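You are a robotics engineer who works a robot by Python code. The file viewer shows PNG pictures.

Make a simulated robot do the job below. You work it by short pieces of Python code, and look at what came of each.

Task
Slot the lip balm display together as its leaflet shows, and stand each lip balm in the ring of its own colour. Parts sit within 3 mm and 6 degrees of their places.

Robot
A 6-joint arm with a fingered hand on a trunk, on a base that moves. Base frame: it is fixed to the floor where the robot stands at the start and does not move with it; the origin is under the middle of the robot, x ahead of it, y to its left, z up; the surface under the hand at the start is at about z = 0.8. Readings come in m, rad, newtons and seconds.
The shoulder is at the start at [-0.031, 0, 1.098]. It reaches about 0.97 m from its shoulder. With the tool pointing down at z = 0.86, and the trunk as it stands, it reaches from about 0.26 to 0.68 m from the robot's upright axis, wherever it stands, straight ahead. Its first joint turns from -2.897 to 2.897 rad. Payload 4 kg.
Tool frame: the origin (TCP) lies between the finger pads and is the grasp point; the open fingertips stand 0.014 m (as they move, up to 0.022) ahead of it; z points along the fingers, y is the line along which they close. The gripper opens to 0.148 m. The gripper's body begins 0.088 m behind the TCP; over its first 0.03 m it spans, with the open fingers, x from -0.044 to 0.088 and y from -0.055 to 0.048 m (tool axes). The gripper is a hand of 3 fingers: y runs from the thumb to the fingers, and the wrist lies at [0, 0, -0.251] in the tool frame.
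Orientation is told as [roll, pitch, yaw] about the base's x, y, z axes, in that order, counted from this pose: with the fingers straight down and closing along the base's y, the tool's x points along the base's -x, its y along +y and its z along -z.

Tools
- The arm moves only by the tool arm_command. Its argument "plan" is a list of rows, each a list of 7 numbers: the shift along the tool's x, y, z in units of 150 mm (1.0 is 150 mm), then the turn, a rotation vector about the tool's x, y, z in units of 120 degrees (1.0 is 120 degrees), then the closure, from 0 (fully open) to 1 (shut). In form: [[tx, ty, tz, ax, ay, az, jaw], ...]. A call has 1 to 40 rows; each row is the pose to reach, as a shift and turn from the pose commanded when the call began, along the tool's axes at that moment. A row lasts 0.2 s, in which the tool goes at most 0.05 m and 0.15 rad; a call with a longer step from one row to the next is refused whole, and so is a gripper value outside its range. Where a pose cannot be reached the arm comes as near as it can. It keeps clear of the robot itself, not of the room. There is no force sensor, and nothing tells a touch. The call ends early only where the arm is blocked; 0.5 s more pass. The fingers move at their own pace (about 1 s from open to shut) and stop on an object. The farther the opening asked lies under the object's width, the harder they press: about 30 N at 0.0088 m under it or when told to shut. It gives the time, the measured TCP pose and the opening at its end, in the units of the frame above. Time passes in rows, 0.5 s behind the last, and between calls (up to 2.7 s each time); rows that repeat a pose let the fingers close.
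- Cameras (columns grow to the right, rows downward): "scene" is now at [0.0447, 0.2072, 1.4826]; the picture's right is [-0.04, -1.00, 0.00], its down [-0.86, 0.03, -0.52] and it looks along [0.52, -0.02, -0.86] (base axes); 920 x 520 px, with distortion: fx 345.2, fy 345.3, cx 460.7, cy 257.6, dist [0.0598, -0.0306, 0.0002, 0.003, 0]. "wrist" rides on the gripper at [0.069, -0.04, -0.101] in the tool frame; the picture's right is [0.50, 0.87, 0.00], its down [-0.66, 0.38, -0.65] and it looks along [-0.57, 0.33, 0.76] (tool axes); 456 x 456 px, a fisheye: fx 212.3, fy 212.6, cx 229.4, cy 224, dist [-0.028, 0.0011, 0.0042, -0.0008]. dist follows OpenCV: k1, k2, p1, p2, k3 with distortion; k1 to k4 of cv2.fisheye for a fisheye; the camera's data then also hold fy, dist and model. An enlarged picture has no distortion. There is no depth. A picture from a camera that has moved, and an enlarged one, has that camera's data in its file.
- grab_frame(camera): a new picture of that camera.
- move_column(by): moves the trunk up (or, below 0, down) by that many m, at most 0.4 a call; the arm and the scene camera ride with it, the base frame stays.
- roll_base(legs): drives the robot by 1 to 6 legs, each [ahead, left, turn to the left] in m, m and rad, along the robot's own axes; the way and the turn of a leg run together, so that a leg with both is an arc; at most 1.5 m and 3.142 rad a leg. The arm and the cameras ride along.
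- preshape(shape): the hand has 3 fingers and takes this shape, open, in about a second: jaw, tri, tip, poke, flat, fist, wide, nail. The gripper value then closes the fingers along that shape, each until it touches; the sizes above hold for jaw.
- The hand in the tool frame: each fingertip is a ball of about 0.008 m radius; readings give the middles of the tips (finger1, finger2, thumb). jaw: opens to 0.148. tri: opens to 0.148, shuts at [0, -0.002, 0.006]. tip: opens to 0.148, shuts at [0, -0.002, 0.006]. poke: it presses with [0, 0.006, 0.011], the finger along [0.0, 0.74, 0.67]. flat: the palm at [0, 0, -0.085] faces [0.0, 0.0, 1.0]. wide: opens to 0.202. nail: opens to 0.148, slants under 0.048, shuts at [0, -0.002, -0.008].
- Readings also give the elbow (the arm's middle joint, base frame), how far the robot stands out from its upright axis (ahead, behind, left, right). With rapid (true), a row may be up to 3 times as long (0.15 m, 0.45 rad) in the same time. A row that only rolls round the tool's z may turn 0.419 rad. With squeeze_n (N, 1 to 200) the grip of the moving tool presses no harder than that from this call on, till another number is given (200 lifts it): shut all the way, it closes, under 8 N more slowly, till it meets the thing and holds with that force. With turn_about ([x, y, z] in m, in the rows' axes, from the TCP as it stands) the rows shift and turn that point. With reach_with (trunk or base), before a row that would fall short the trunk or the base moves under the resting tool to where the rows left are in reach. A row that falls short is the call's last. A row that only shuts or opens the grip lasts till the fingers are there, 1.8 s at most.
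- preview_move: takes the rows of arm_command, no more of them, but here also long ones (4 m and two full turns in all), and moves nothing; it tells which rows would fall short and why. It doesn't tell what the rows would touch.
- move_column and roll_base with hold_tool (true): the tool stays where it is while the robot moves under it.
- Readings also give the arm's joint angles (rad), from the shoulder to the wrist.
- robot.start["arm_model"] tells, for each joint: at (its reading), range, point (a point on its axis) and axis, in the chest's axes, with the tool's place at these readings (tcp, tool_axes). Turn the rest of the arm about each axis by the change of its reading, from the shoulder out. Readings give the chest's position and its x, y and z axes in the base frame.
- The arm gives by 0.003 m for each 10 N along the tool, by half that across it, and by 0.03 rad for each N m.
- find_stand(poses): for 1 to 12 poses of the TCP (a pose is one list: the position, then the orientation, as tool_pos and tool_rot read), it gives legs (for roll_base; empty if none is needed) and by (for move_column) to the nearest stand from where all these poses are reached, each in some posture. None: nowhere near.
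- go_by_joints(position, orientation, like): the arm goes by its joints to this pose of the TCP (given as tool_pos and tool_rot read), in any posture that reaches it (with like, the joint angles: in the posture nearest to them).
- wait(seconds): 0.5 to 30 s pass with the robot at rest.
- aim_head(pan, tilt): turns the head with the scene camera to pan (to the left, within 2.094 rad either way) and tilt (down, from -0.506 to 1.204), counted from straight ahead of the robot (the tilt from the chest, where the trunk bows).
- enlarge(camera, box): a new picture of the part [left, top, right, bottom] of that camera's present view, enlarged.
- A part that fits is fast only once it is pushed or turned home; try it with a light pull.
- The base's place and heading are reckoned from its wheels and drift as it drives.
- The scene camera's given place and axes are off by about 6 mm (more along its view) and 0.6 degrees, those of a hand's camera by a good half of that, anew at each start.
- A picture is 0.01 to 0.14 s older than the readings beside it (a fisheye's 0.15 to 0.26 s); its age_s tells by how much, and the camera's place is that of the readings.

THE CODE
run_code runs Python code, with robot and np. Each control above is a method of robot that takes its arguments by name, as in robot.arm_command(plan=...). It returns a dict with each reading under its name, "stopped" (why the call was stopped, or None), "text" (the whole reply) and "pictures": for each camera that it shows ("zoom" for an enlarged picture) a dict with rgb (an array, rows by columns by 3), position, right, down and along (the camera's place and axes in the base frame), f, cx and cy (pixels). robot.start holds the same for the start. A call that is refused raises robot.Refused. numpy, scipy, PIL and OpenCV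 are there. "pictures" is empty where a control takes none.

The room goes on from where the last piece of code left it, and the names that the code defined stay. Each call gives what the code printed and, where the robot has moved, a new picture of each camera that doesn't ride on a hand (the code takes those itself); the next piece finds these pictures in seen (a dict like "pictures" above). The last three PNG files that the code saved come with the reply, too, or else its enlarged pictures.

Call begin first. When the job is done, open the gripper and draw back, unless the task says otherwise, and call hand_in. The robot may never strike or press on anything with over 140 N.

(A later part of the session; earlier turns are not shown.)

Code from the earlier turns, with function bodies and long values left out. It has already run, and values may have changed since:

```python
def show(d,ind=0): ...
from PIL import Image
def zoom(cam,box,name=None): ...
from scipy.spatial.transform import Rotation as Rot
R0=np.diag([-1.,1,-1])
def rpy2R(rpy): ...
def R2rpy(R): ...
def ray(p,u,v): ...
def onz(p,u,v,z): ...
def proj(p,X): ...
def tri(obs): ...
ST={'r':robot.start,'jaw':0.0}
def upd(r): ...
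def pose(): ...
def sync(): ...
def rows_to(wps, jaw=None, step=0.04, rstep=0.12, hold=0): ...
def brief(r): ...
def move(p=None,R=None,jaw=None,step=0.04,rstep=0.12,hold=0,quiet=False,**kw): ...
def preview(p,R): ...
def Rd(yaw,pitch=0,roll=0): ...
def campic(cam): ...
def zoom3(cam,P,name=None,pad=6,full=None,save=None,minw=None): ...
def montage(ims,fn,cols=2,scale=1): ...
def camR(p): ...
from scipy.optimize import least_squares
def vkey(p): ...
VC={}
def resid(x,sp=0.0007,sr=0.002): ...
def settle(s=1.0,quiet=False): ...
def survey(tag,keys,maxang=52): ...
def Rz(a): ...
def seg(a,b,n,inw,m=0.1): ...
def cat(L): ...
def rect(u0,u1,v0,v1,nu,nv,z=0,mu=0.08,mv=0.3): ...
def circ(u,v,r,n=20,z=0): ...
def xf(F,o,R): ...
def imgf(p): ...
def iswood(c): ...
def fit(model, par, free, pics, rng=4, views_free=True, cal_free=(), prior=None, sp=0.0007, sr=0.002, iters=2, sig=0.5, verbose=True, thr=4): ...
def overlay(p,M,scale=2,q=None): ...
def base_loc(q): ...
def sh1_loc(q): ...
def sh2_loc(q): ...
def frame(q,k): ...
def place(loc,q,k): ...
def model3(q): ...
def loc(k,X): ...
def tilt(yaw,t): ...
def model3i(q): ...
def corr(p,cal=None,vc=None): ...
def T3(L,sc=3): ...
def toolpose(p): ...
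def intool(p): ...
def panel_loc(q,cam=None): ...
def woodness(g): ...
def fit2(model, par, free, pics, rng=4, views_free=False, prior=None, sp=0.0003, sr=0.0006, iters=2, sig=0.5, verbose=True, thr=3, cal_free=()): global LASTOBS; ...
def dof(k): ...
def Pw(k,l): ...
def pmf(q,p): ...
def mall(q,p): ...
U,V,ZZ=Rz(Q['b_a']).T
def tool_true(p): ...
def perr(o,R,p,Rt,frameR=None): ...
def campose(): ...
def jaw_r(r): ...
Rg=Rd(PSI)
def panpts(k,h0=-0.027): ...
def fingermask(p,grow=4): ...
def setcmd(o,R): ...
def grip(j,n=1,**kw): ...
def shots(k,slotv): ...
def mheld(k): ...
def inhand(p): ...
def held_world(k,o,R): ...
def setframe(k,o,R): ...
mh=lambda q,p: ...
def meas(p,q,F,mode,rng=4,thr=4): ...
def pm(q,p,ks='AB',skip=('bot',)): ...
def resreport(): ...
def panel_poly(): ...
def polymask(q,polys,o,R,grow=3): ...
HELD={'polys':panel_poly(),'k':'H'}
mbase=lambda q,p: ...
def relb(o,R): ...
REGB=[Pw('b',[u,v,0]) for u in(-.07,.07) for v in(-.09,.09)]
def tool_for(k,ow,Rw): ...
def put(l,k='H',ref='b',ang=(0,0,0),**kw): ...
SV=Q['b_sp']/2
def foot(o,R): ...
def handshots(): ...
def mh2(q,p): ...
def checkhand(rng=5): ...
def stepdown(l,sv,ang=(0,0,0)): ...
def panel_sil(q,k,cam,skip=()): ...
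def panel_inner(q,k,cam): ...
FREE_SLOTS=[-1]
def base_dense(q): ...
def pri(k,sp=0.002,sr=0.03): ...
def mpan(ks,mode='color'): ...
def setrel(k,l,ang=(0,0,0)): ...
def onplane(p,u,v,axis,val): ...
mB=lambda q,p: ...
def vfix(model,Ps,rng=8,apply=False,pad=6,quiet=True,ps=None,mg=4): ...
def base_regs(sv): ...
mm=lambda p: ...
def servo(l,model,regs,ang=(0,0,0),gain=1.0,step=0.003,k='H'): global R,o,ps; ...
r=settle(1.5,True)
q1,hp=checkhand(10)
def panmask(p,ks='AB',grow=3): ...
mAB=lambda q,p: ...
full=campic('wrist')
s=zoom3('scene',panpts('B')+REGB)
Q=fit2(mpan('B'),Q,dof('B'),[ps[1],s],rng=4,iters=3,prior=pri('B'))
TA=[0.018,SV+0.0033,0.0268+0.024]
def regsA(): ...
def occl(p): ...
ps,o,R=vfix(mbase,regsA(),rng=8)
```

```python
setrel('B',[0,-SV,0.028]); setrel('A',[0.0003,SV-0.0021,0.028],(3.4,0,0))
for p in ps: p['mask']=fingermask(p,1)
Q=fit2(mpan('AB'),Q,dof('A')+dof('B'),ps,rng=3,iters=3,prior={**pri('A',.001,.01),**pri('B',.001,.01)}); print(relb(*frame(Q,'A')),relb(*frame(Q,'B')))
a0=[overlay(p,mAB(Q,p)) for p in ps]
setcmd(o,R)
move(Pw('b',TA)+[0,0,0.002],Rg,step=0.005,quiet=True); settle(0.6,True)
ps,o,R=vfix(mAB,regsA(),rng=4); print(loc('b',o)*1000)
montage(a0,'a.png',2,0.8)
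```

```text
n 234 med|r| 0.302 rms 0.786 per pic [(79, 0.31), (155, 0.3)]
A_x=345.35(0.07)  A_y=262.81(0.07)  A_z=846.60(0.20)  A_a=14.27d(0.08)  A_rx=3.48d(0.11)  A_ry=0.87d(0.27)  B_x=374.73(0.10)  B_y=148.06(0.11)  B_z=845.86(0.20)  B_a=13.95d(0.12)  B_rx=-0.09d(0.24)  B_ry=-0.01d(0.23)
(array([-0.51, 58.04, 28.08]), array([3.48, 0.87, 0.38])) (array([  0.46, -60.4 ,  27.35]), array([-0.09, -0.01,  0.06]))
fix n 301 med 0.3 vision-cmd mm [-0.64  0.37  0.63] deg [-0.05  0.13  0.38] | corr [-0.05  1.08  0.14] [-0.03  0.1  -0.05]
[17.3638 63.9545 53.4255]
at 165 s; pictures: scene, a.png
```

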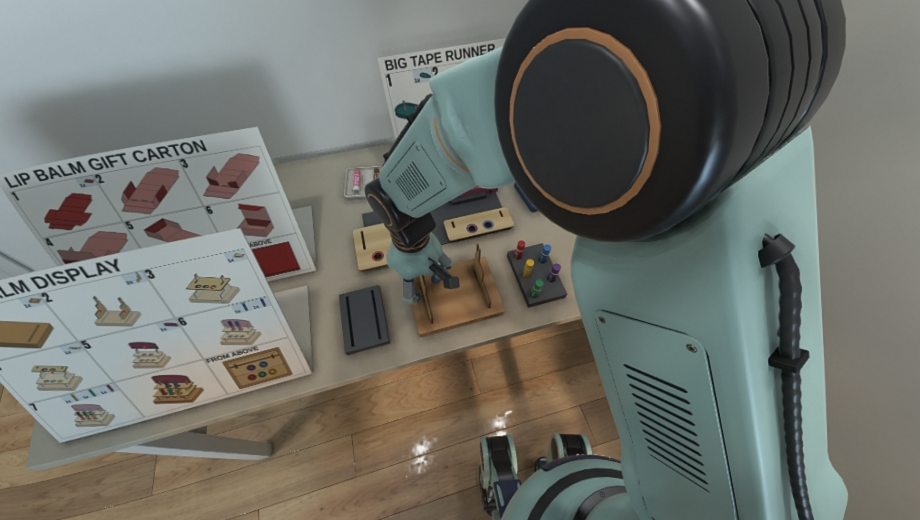

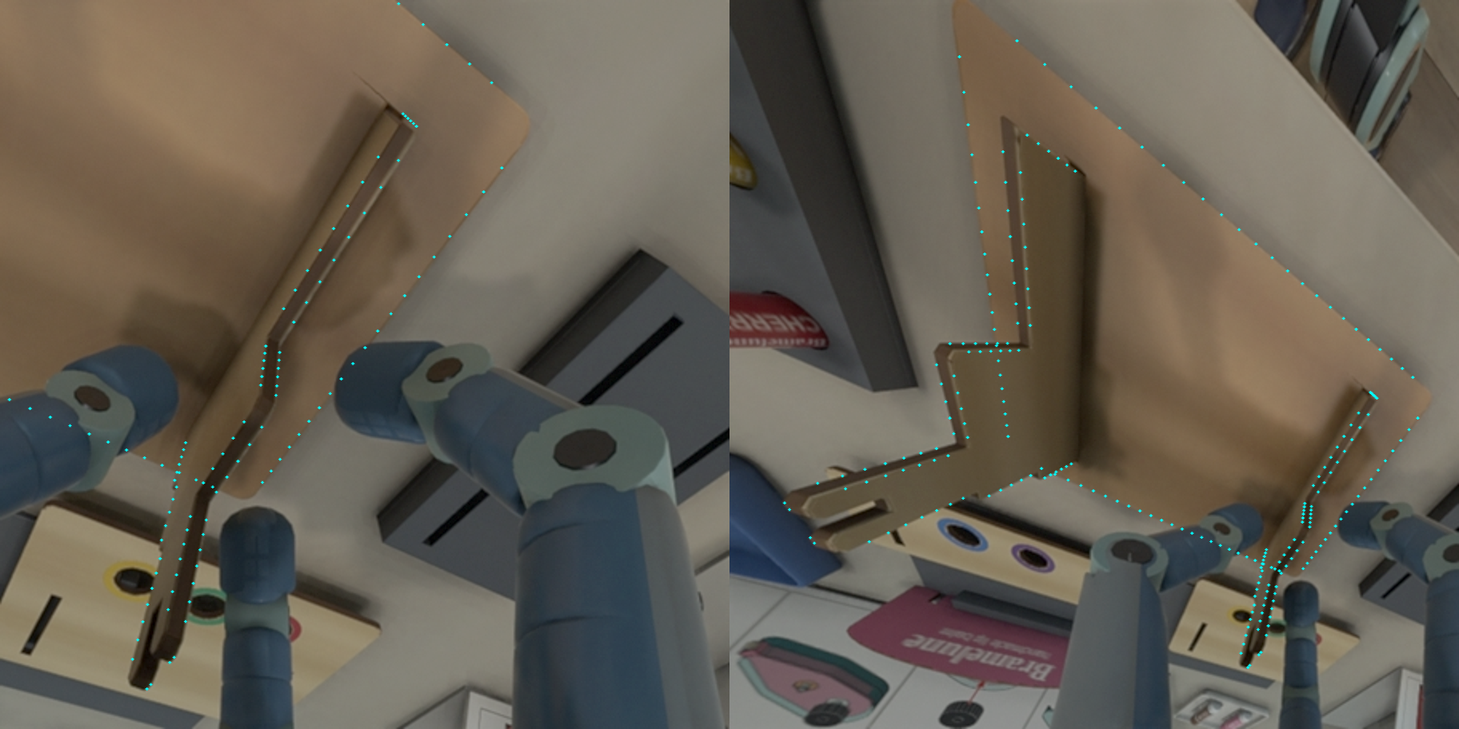

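```python
r=upd(robot.arm_command(plan=[[0,0,0,0,0,0,j] for j in(0.8,0.85,0.88,0.905,0.93,0.955,0.98,1.0)],squeeze_n=2)); ST['jaw']=1.0
r=settle(1.0,True); print(r['fingertips'],r['finger_gap'])
def measA(init):
    full=campic('wrist'); pp=[zoom3('wrist',P,full=full) for P in regsA()]
    pp,o_,R_=vfix(mbase,None,ps=pp,rng=5)
    for p in pp: p['mask']=fingermask(p,1)
    best=None
    for a in init:
        setrel('A',[0.0,SV+0.0002-0.04*np.radians(a),0.0276],(a,0,0))
        q=fit2(mpan('A'),Q,dof('A'),pp[:1],rng=4,iters=3,prior=pri('A',.0007,.01),verbose=False)
        sc=np.sum(np.abs(np.concatenate(LASTOBS[1]))<0.7); print(a,sc,relb(*frame(q,'A')))
        if best is None or sc>best[0]: best=(sc,q)
    Q.update(best[1]); return pp
pp=measA([0,1.5,3]); a0=overlay(pp[0],mAB(Q,pp[0]))
Image.fromarray(a0).save('a.png')
```

```text
[[0.0069, 0.0036, 0.0062], [-0.0069, 0.0057, 0.0058], [-0.0005, -0.0124, 0.0064]] 0.0047
fix n 64 med 0.13 vision-cmd mm [-0.62  0.23  0.58] deg [-0.05  0.05  0.29] | corr [-0.23  1.    0.09] [-0.    0.02 -0.13]
0 48 (array([-0.4 , 59.33, 27.92]), array([0.82, 0.58, 0.66]))
1.5 46 (array([-0.47, 59.24, 28.01]), array([0.88, 0.43, 0.73]))
3 16 (array([-0.4 , 58.71, 28.84]), array([3.72, 0.54, 0.31]))
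at 169 s; pictures: scene, a.png
```

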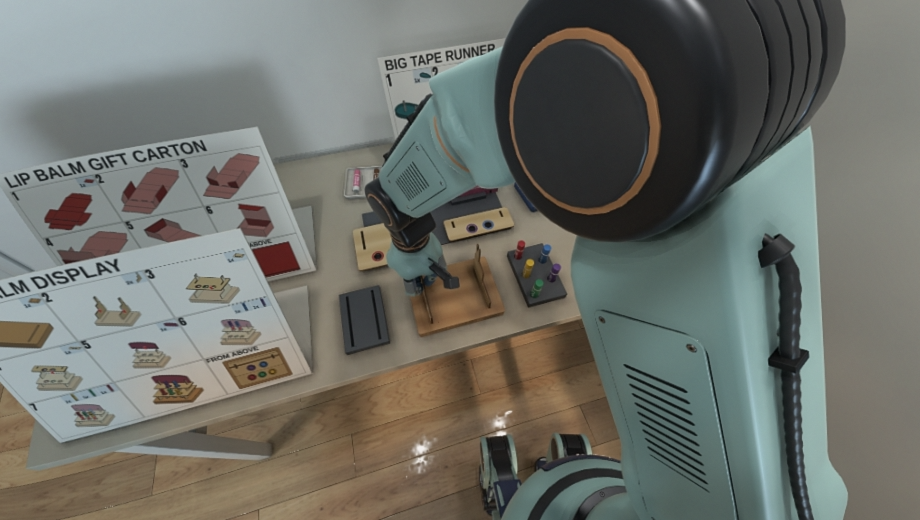

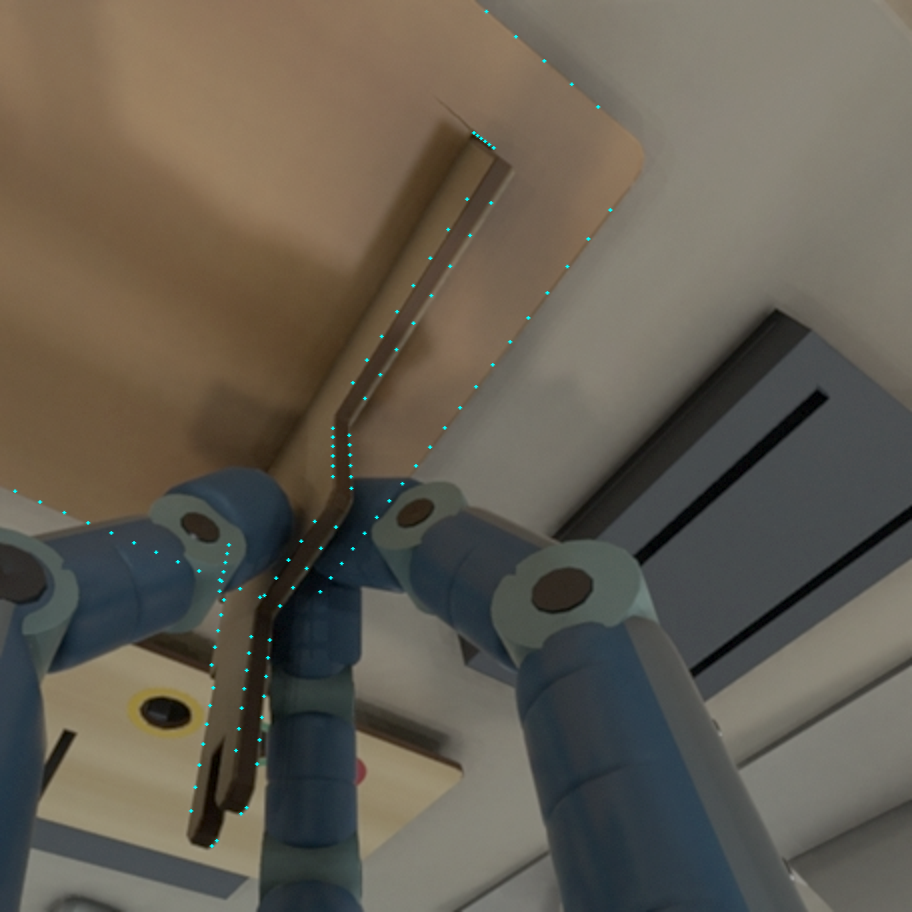

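```python
move(ST['cp']+0.0007*V,quiet=True); settle(0.5,True)
def slowopen(js):
    r=upd(robot.arm_command(plan=[[0,0,0,0,0,0,float(j)] for j in js])); ST['jaw']=js[-1]
    return settle(1.0,True)
slowopen((0.975,0.95,0.925,0.9,0.87,0.84,0.8,0.75))
pp=measA([0,1.5,3])
move(ST['cp']+[0,0,0.085],step=0.02,quiet=True)
move(Pw('b',[0.0,0.0,0.17]),Rd(60),jaw=0.0,quiet=True); settle(0.7,True)
def shotAB(tag):
    full=campic('wrist')
    L=[zoom3('wrist',REGB,tag+'_b',full=full,pad=2),zoom3('wrist',panpts('A'),tag+'_A',full=full),zoom3('wrist',panpts('B'),tag+'_B',full=full)]
    for p in L: p['mask']=fingermask(p,2)
    return L
L1=shotAB('m1')
move(Pw('b',[0.02,0.0,0.17]),Rd(-90),quiet=True); settle(0.7,True)
L2=shotAB('m2')
montage([overlay(p,mAB(Q,p),1) for p in L1+L2],'a.png',3,1)
```

```text
fix n 64 med 0.14 vision-cmd mm [-0.27  0.58  0.44] deg [-0.07  0.13  0.31] | corr [-0.47  0.55 -0.63] [-0.01  0.02 -0.15]
0 56 (array([-0.34, 60.03, 27.85]), array([-0.05,  0.64,  0.79]))
1.5 57 (array([-0.35, 60.06, 27.9 ]), array([0.11, 0.51, 0.84]))
3 24 (array([-0.36, 59.81, 26.17]), array([ 4.58,  0.44, -0.08]))
at 183 s; pictures: scene, a.png
```

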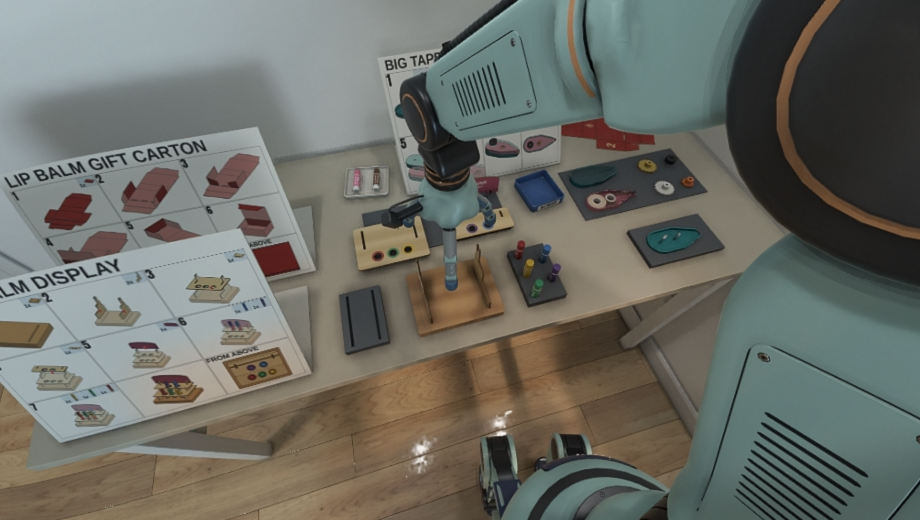

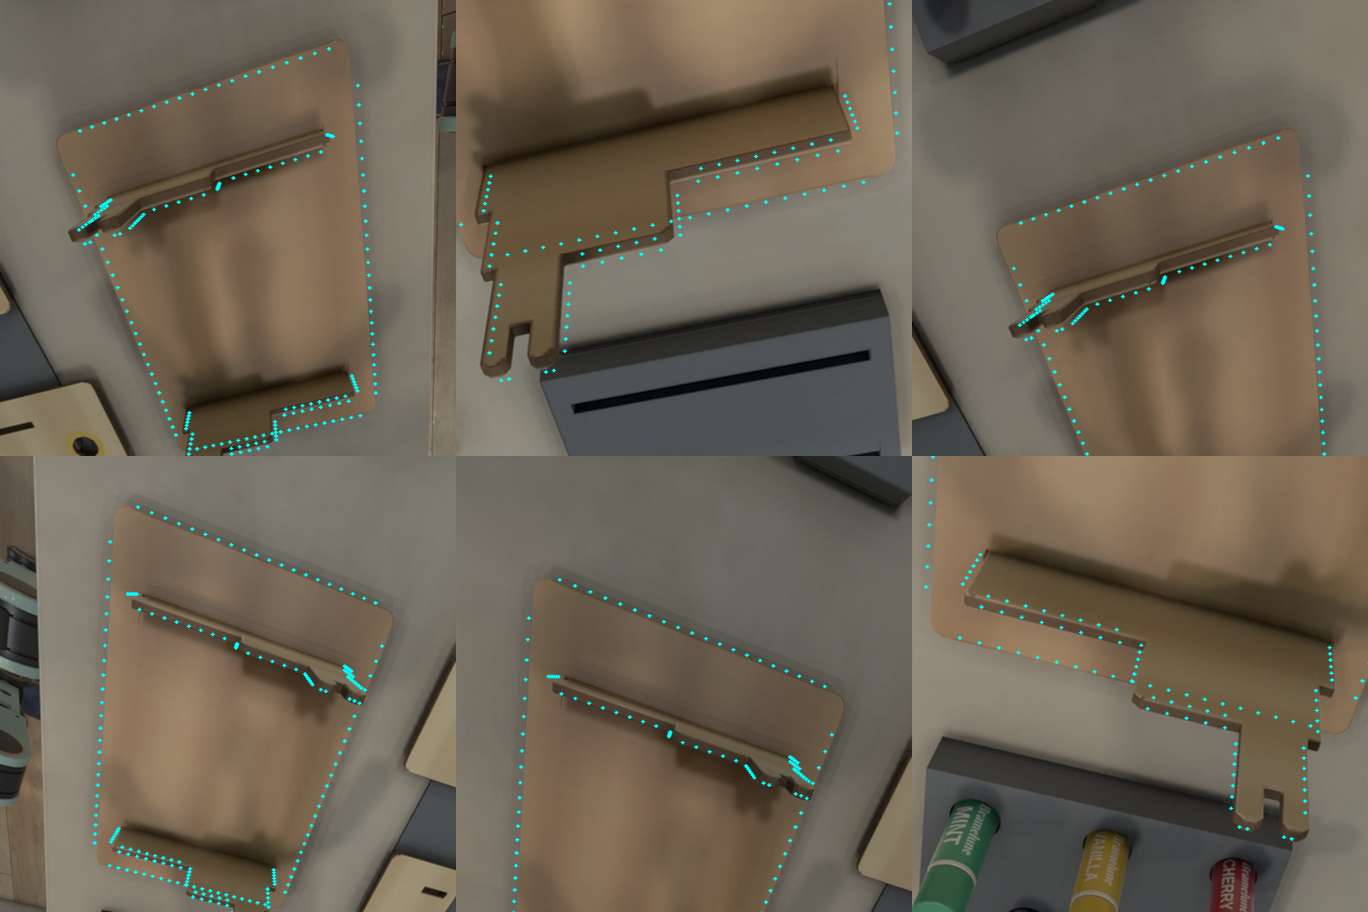

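```python
s=zoom3('scene',REGB+panpts('B')+[Pw('s1',[0,0,0]),Pw('s2',[0,0,0])]); s['mask']=fingermask(s,1)
s2=zoom3('scene',REGB+panpts('B')); s2['mask']=fingermask(s2,1)
msh=lambda q,p:{**place(sh1_loc,q,'s1'),**place(sh2_loc,q,'s2')}
fit2(msh,Q,[],[s],views_free=True,sp=0.0005,sr=0.0005); print(VC[vkey(s)])
relA,relB=relb(*frame(Q,'A')),relb(*frame(Q,'B'))
Q=fit2(mbase,Q,['b_x','b_y','b_a'],[s2],rng=6,iters=3)
setrel('A',relA[0]/1000,(0,0,0)); setrel('B',relB[0]/1000,(0,0,0))
for L in(L1,L2):
    fit2(mbase,Q,[],L,rng=8,views_free=True,iters=3,sp=0.002,sr=0.002); v=VC[vkey(L[0])]; print(v[:3]*1000,np.degrees(v[3:]))
def mAB2(q,p):
    M=mbase(q,p)
    for k in 'AB':
        c=loc(k,p['position'])
        if abs(c[1])>0.05 or p['cam']=='scene': M.update(mpan(k)(q,p))
    return M
Q=fit2(mAB2,Q,dof('A')+dof('B'),L1+L2+[s2],rng=3,iters=3,views_free=True,sp=0.002,sr=0.002,prior={**pri('A',.001,.01),**pri('B',.001,.01)})
print(relb(*frame(Q,'A')),relb(*frame(Q,'B')))
for k in 'AB': print(k,[loc('b',Pw(k,l))*1000 for l in([.0352,0,.07],[.0227,0,.03],[0,0,-.039])])
montage([overlay(p,mAB2(Q,p),1) for p in L1+L2],'a.png',3,1)
Image.fromarray(overlay(s2,mAB2(Q,s2),1)).save('b.png')
```

```text
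n 142 med|r| 0.116 rms 0.209 per pic [(142, 0.12)]

[ 0.0001  0.0002 -0.0003  0.0001  0.0001 -0.    ]
n 79 med|r| 0.155 rms 0.264 per pic [(79, 0.15)]
b_x=360.14(0.06)  b_y=206.17(0.06)  b_a=14.05d(0.06)
n 143 med|r| 0.207 rms 0.268 per pic [(74, 0.2), (16, 0.24), (53, 0.21)]

[-1.7878  0.3156  0.2339] [-0.0073  0.0738 -0.3267]
n 138 med|r| 0.165 rms 0.229 per pic [(73, 0.17), (49, 0.14), (16, 0.19)]

[-1.2257  0.8833  0.5301] [-0.1133  0.0265  0.0607]
n 719 med|r| 0.253 rms 0.659 per pic [(121, 0.2), (83, 0.45), (53, 0.23), (121, 0.23), (49, 0.16), (79, 0.35), (213, 0.32)]
A_x=345.80(0.10)  A_y=264.36(0.07)  A_z=845.20(0.20)  A_a=13.59d(0.07)  A_rx=-0.87d(0.10)  A_ry=0.12d(0.12)  B_x=375.35(0.10)  B_y=147.54(0.07)  B_z=845.58(0.22)  B_a=14.14d(0.07)  B_rx=0.01d(0.11)  B_ry=0.08d(0.12)
(array([ 0.22, 59.93, 26.69]), array([-0.87,  0.12, -0.46])) (array([  0.53, -60.57,  27.07]), array([0.01, 0.08, 0.09]))
A [array([35.5641, 60.7098, 96.6066]), array([22.9788, 60.2011, 56.6366]), array([  0.1316,  59.3326, -12.3093])]
B [array([ 35.8294, -60.528 ,  97.0158]), array([ 23.2732, -60.5403,  57.0334]), array([  0.4763, -60.5632, -11.9346])]
at 183 s; pictures: a.png, b.png
```

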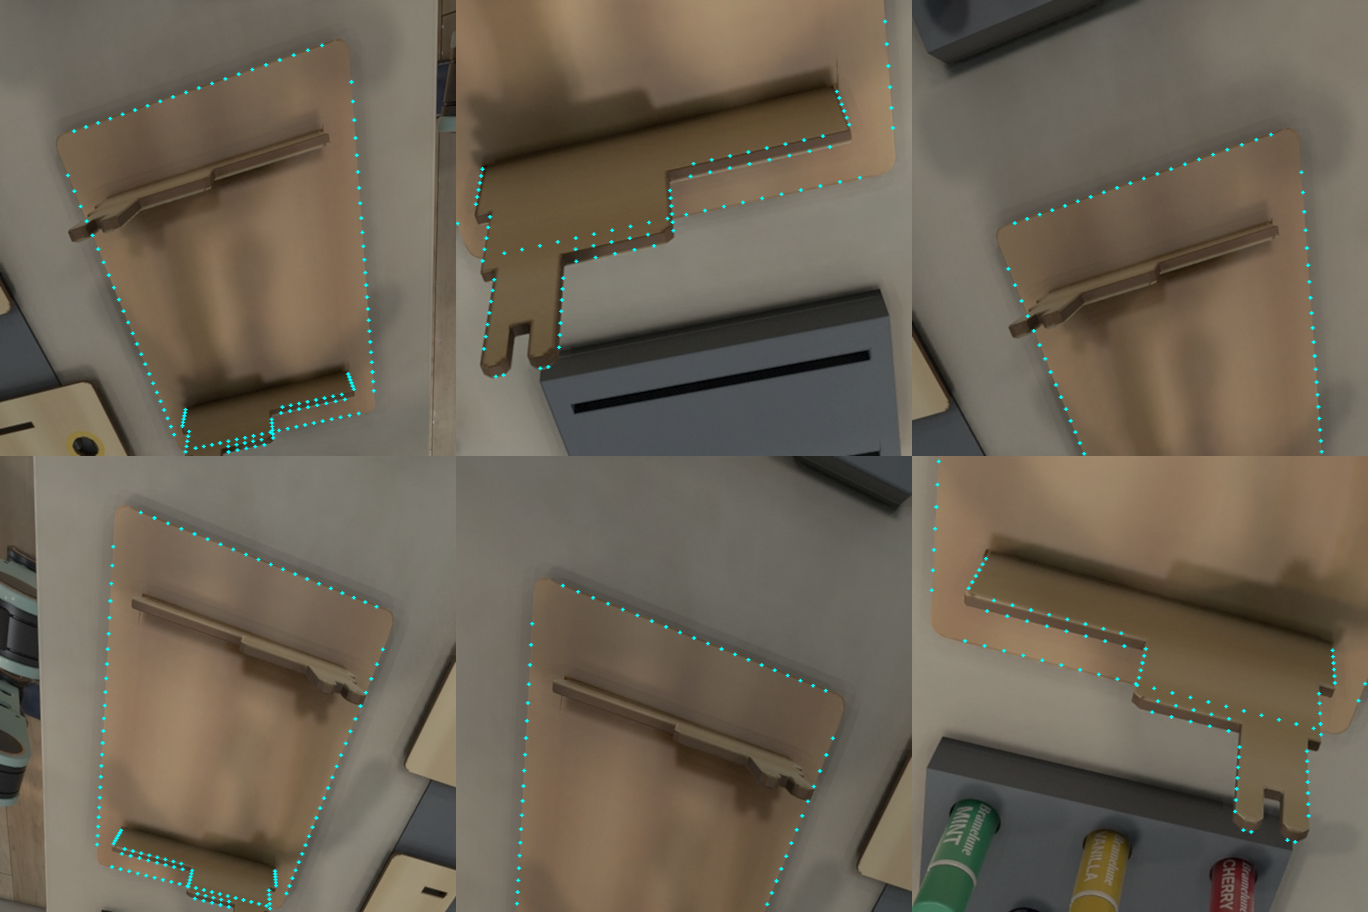

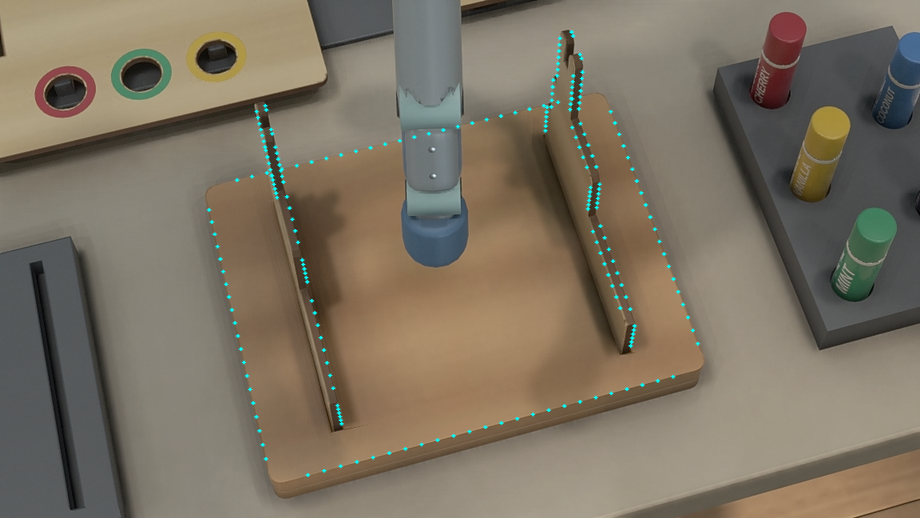

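```python
setrel('A',[0.0002,0.06035,0.0273]); setrel('B',[0.0005,-0.0605,0.0273])
PSI=np.degrees(Q['b_a']); U,V,ZZ=Rz(Q['b_a']).T
ms1=lambda q,p:place(sh1_loc,q,'s1')
def s1pts(k='s1'): return [Pw(k,[u,v,0]) for u in(Q['s1_u0'],Q['s1_u1']) for v in(-.08,.08)]
uc=(Q['s1_u0']+Q['s1_u1'])/2
r1=0.074
G1=np.array([uc,-(Q['s1_w']/2+0.0065)+r1,0.0018])
print(G1)
R1=Rd(np.degrees(Q['s1_a']))
preview(Pw('s1',G1),R1)
move(Pw('b',[0.08,0.05,0.18]),Rd(-20),quiet=True)
move(Pw('s1',G1+[0,0,0.15]),R1,quiet=True)
move(Pw('s1',G1+[0,0,0.05]),R1,step=0.025,quiet=True); settle(0.7,True)
ps,o,R=vfix(ms1,[s1pts()],rng=8); resreport()
setcmd(o,R)
sz=zoom3('scene',s1pts()+panpts('A'))
montage([overlay(ps[0],ms1(Q,0)),overlay(sz,{},1)],'a.png',2,0.8)
```

```text
[-0.0213 -0.0128  0.0018]
every row is in reach
fingertips at the last pose, as now bent (base frame): [[0.419, 0.359, 0.813], [0.556, 0.394, 0.813], [0.518, 0.257, 0.813]]
fix n 111 med 0.13 vision-cmd mm [1.97 0.58 0.06] deg [-0.1   0.06  0.24] | corr [ 1.33  0.79 -0.24] [-0.   -0.01 -0.  ]
262 s1.slots:40:-0.1 s1.rings:40:-0.0 s1.out:31:-0.2
at 189 s; pictures: scene, a.png
```

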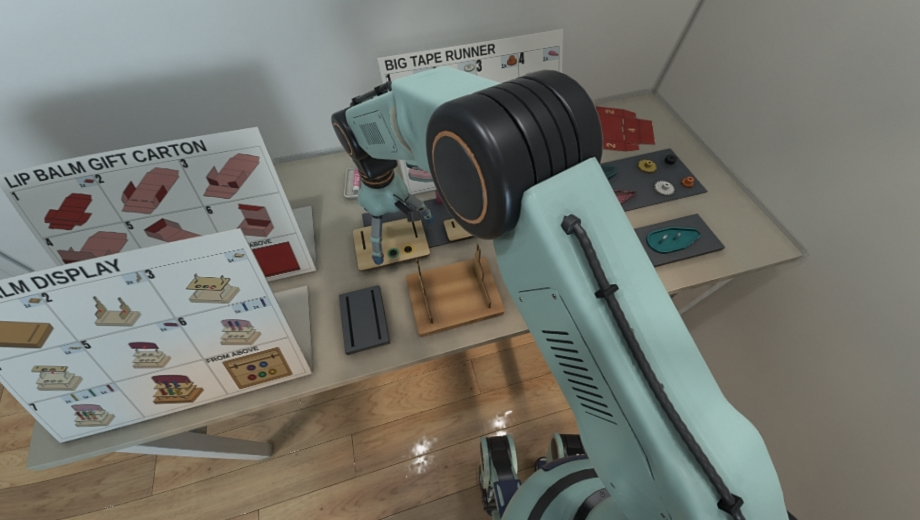

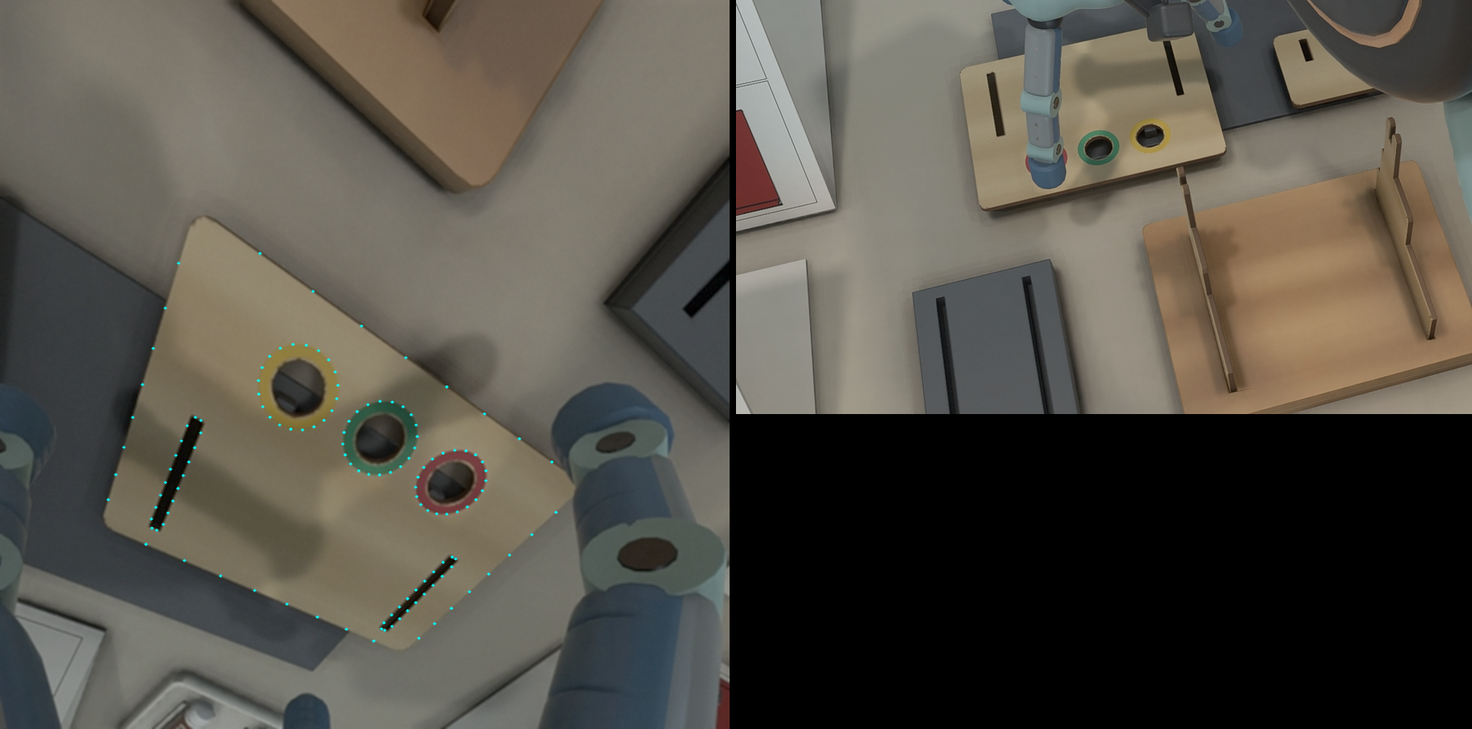

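```python
move(Pw('s1',G1+[0,0,0.016]),R1,step=0.012,quiet=True); settle(0.7,True)
ps,o,R=vfix(ms1,[s1pts()],rng=6); print(loc('s1',o)*1000)
setcmd(ST['cp']+0.6*(o-ST['cp']),Rot.from_rotvec(0.6*Rot.from_matrix(R@ST['cR'].T).as_rotvec()).as_matrix()@ST['cR'])
def tipshots():
    full=campic('wrist'); o_,R_=toolpose(full); out=[]
    for f in ST['r']['fingertips']:
        c=o_+R_@np.array(f); out.append(zoom3('wrist',[c+[.02,.02,0],c+[-.02,-.02,0],c+[.02,-.02,0],c+[-.02,.02,-.01]],full=full))
    return out
ts=tipshots()
c=Pw('s1',[Q['s1_u0'],0.025,0]); sz=zoom3('scene',[c],minw=100)
montage([overlay(p,{},1) for p in ts],'a.png',3); Image.fromarray(overlay(sz,{},1)).save('b.png')
```

```text
fix n 107 med 0.11 vision-cmd mm [-0.94  1.72 -1.39] deg [-0.07  0.03  0.27] | corr [ 2.32  0.6  -0.85] [ 0.01 -0.01  0.02]
[-22.2743 -11.0446  16.4122]
at 191 s; pictures: scene, a.png, b.png
```

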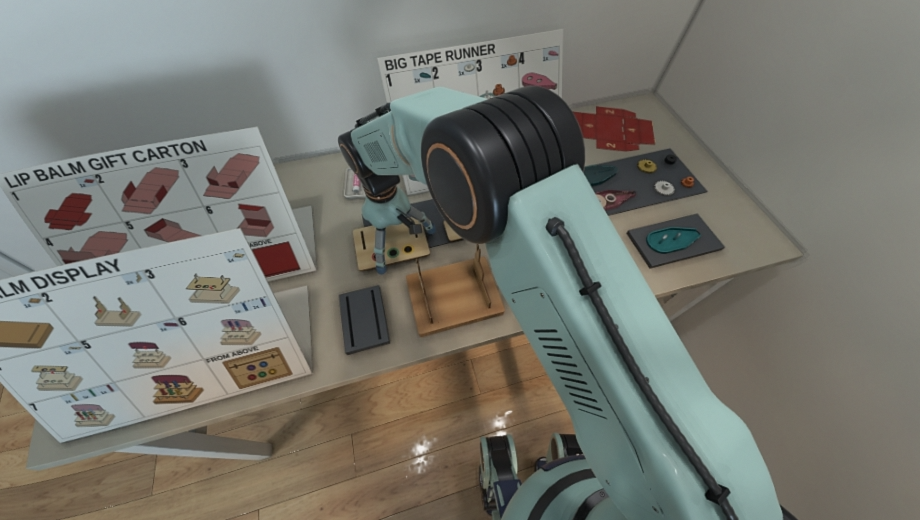

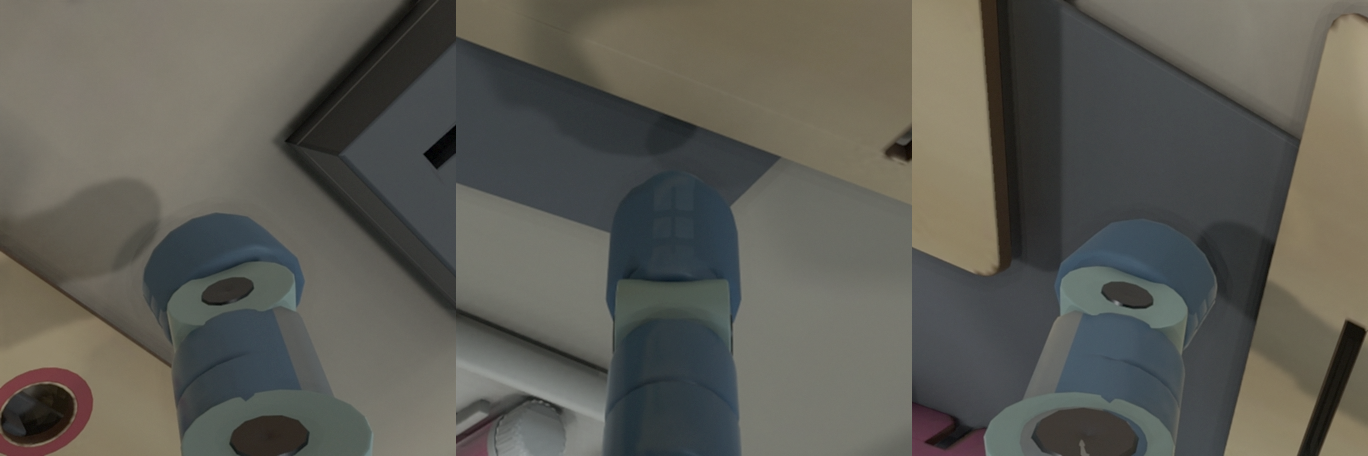

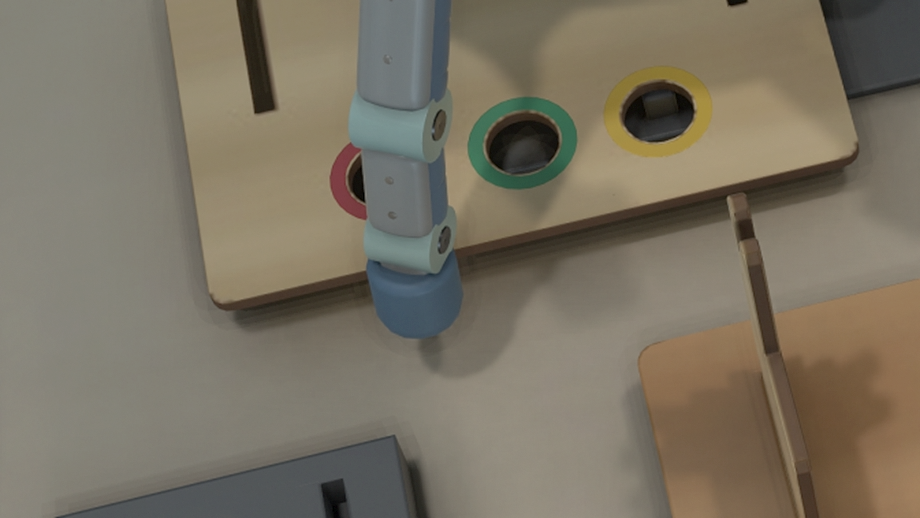

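```python
move(Pw('s1',G1),R1,step=0.005,quiet=True); settle(0.7,True)
ps,o,R=vfix(ms1,[s1pts()],rng=6); print(loc('s1',o)*1000)
grip(0.3,n=3,squeeze_n=5)
def H_from(k,o,R):
    ow,Rw=frame(Q,k); Rh=R@R0; setframe('H',Rh.T@(ow-o),Rh.T@Rw)
H_from('s1',o,R); H0={k:Q[k] for k in dof('H')}; print({k:round(v*1000,2) for k,v in H0.items()})
def heldshots(loc_sets):
    full=campic('wrist'); o_,R_=toolpose(full); ow,Rw=held_world('H',o_,R_); out=[]
    for L in loc_sets:
        p=zoom3('wrist',[ow+Rw@np.array(l) for l in L],full=full,pad=3); p['mask']=fingermask(p,2); out.append(inhand(p))
    return out
mh1=lambda q,p:place(sh1_loc,q,'H')
L1sets=[[[u,v,0] for u in(-.07,.036) for v in(-.068,.08)],[[u,v,0] for u in(-.03,.03) for v in(-.064,.064)]]
def handfit(model,sets,rng=8):
    hp=heldshots(sets); q=fit2(model,Q,dof('H'),hp,rng=rng,iters=3,prior=pri('H',0.005,0.05)); Q.update(q); return hp
hp=handfit(mh1,L1sets)
ts=tipshots()
montage([overlay(p,{},1) for p in ts],'a.png',3); montage([overlay(p,mh1(Q,p)) for p in hp],'b.png',2,0.8)
```

```text
fix n 105 med 0.13 vision-cmd mm [-0.39 -0.55 -0.07] deg [-0.03  0.05 -0.27] | corr [-0.66  1.01 -1.43] [-0.03  0.01  0.03]
[-21.718  -13.3166   1.7302]
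jaw 0.3 gap 0.1283 [[62.9, 33.9, 5.8], [-62.1, 34.1, 6.4], [0.4, -70.9, 7.0]] [0.4968, 0.3364, 0.8189]
{'H_x': np.float64(21.66), 'H_y': np.float64(13.42), 'H_z': np.float64(-1.7), 'H_a': np.float64(4.7), 'H_rx': np.float64(0.54), 'H_ry': np.float64(-0.9)}
n 185 med|r| 0.154 rms 0.408 per pic [(103, 0.15), (82, 0.16)]
H_x=20.87(0.05)  H_y=15.79(0.03)  H_z=-0.39(0.06)  H_a=0.29d(0.04)  H_rx=0.66d(0.06)  H_ry=-0.26d(0.08)
at 195 s; pictures: scene, a.png, b.png
```

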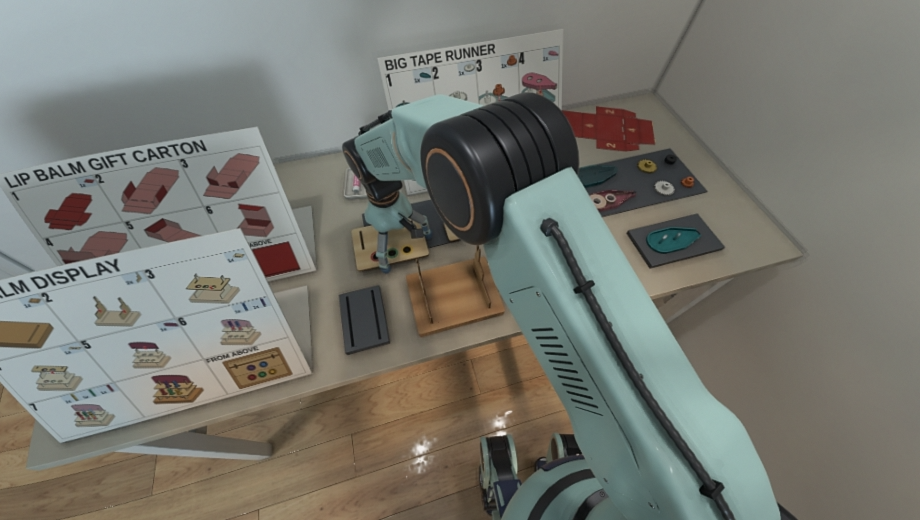

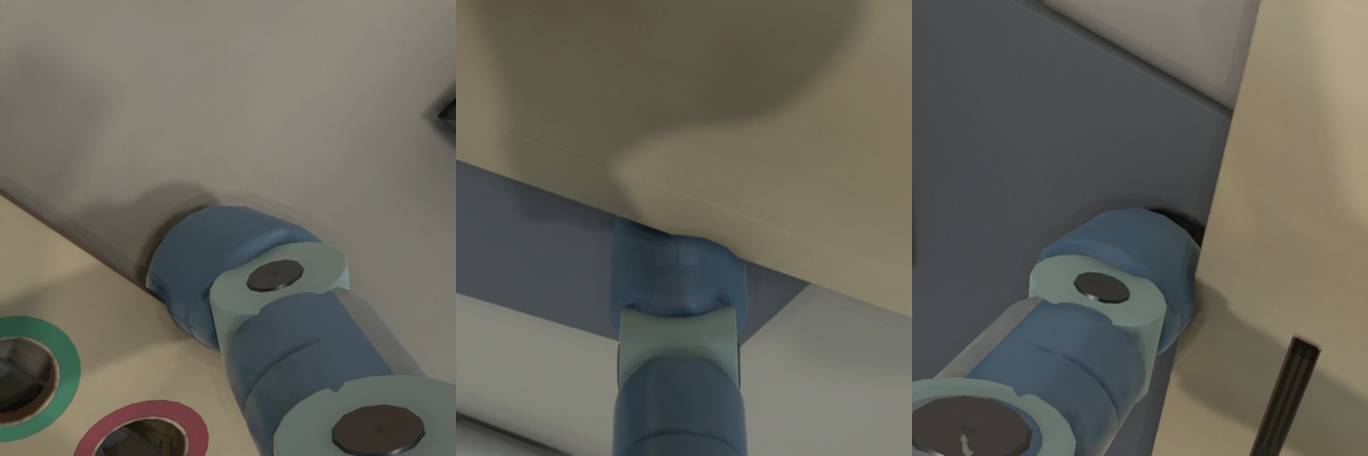

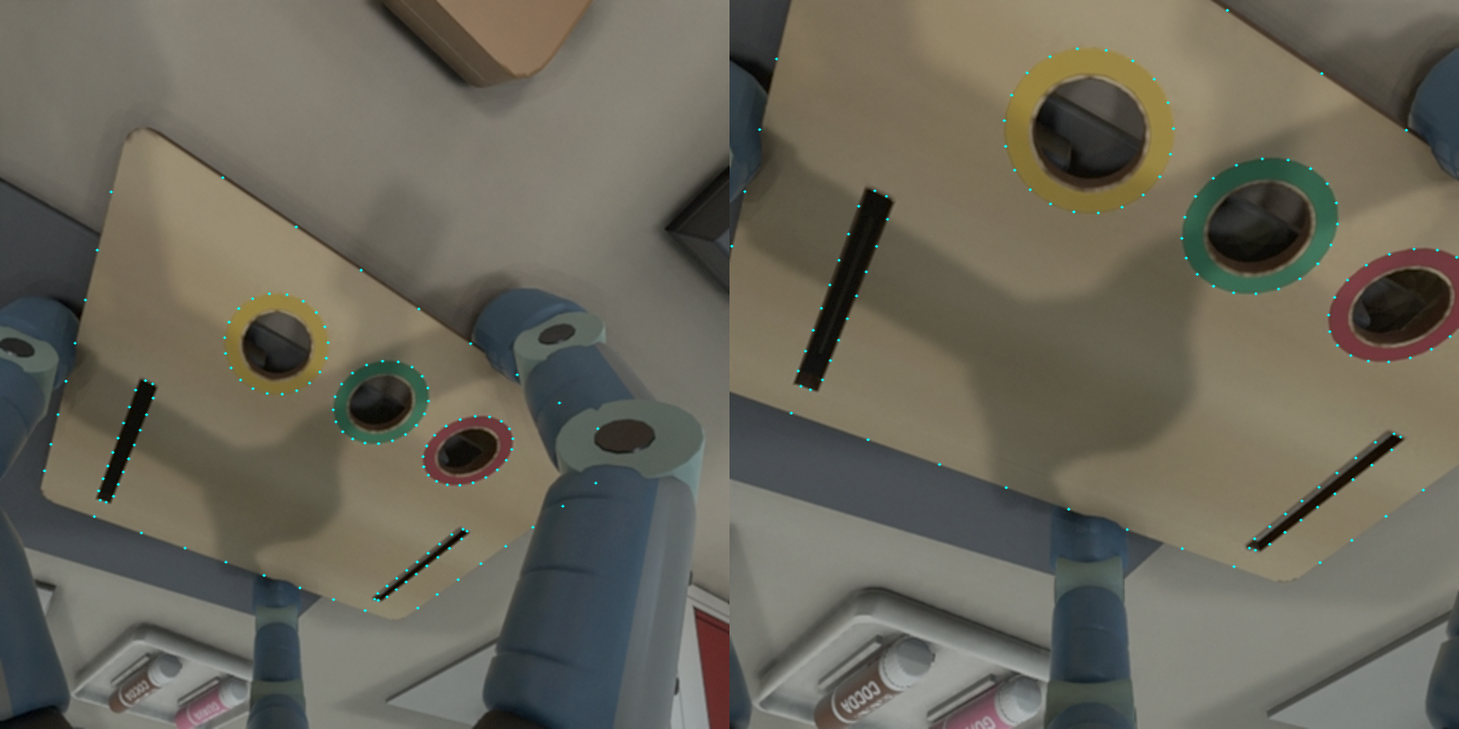

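```python
grip(0.4,n=2,squeeze_n=15)
hp=handfit(mh1,L1sets)
move(ST['cp']+[0,0,0.015],step=0.004,quiet=True); r=settle(1.0,True); print(r['fingertips'])
hp=handfit(mh1,L1sets)
montage([overlay(p,mh1(Q,p)) for p in hp],'b.png',2,0.8)
```

```text
jaw 0.4 gap 0.1143 [[57.8, 30.5, 7.0], [-54.4, 28.6, 7.4], [0.0, -58.9, 8.4]] [0.4968, 0.3363, 0.8192]
n 26 med|r| 0.436 rms 1.068 per pic [(15, 0.43), (11, 0.67)]
H_x=19.22(0.28)  H_y=18.75(0.61)  H_z=1.63(0.93)  H_a=5.01d(0.44)  H_rx=1.26d(0.40)  H_ry=-3.02d(0.70)
[[0.0585, 0.03, 0.0072], [-0.0538, 0.0276, 0.0065], [0.0, -0.0589, 0.0084]]
n 24 med|r| 0.497 rms 0.875 per pic [(12, 0.57), (12, 0.4)]
H_x=19.96(0.23)  H_y=21.45(0.51)  H_z=0.75(0.41)  H_a=5.86d(0.21)  H_rx=1.32d(0.21)  H_ry=-5.58d(0.41)
at 198 s; pictures: scene, b.png
```

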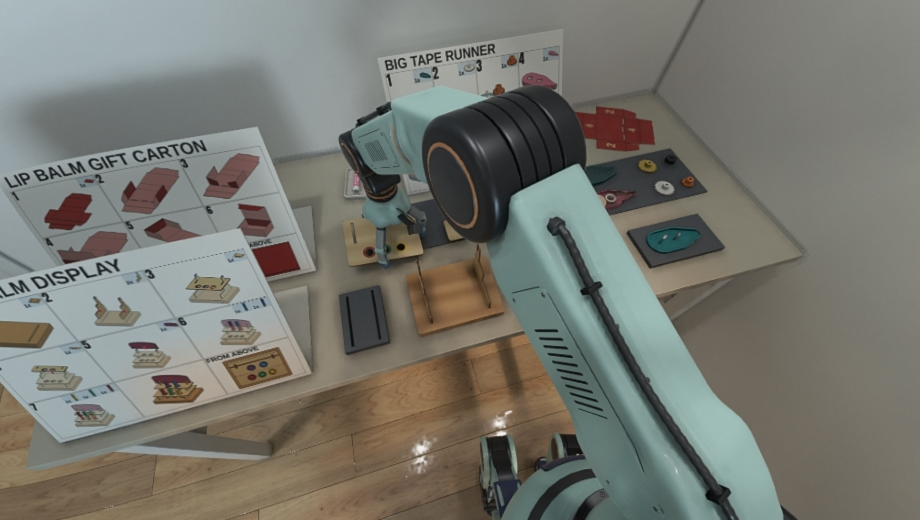

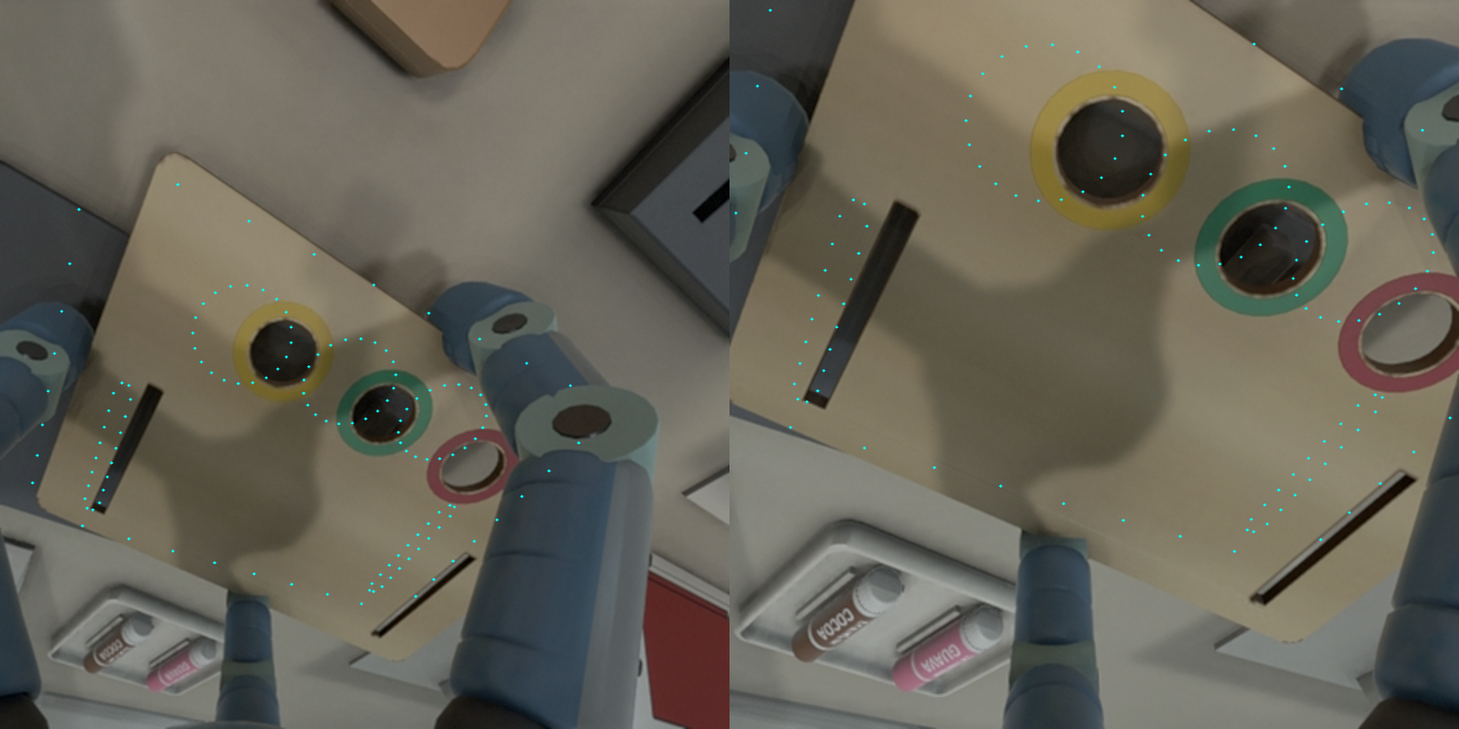

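```python
def pnp(k,p,pairs,sc=1.6,off=(0,0)):
    ks=dof(k); q=corr(p)
    def f(x):
        qq=dict(Q); qq.update(zip(ks,x)); o_,R_=frame(qq,k)
        return np.concatenate([proj(q,o_+R_@np.array(l))[0]-((np.array(uv)-off+.5)/sc-.5) for l,uv in pairs])
    s=least_squares(f,[Q[d] for d in ks],x_scale=1e-3); Q.update(zip(ks,s.x)); print('pnp',np.abs(s.fun).max())
sl,sp=Q['s1_sl']/2,Q['s1_sp']/2
pnp('H',hp[0],[([Q['s1_ru'],-Q['s1_rv'],0],(283,352)),([Q['s1_ru'],0,0],(385,413)),([Q['s1_ru'],Q['s1_rv'],0],(472,466)),([-sl,-sp,0],(155,388)),([sl,-sp,0],(97,511)),([-sl,sp,0],(472,556)),([sl,sp,0],(375,634))])
hp=handfit(mh1,L1sets,4)
ts=tipshots()
sz=zoom3('scene',[x+[0,0.015,0.02] for x in s1pts()])
montage([overlay(p,{},1) for p in ts],'a.png',3); montage([overlay(p,mh1(Q,p)) for p in hp],'b.png',2,0.8); Image.fromarray(overlay(sz,{},1)).save('c.png')
```

```text
pnp 1.2467159572171909
n 153 med|r| 0.141 rms 0.24 per pic [(80, 0.13), (73, 0.15)]
H_x=20.11(0.05)  H_y=26.53(0.03)  H_z=10.69(0.07)  H_a=-0.30d(0.05)  H_rx=7.28d(0.07)  H_ry=-7.30d(0.10)
at 198 s; pictures: a.png, b.png, c.png
```

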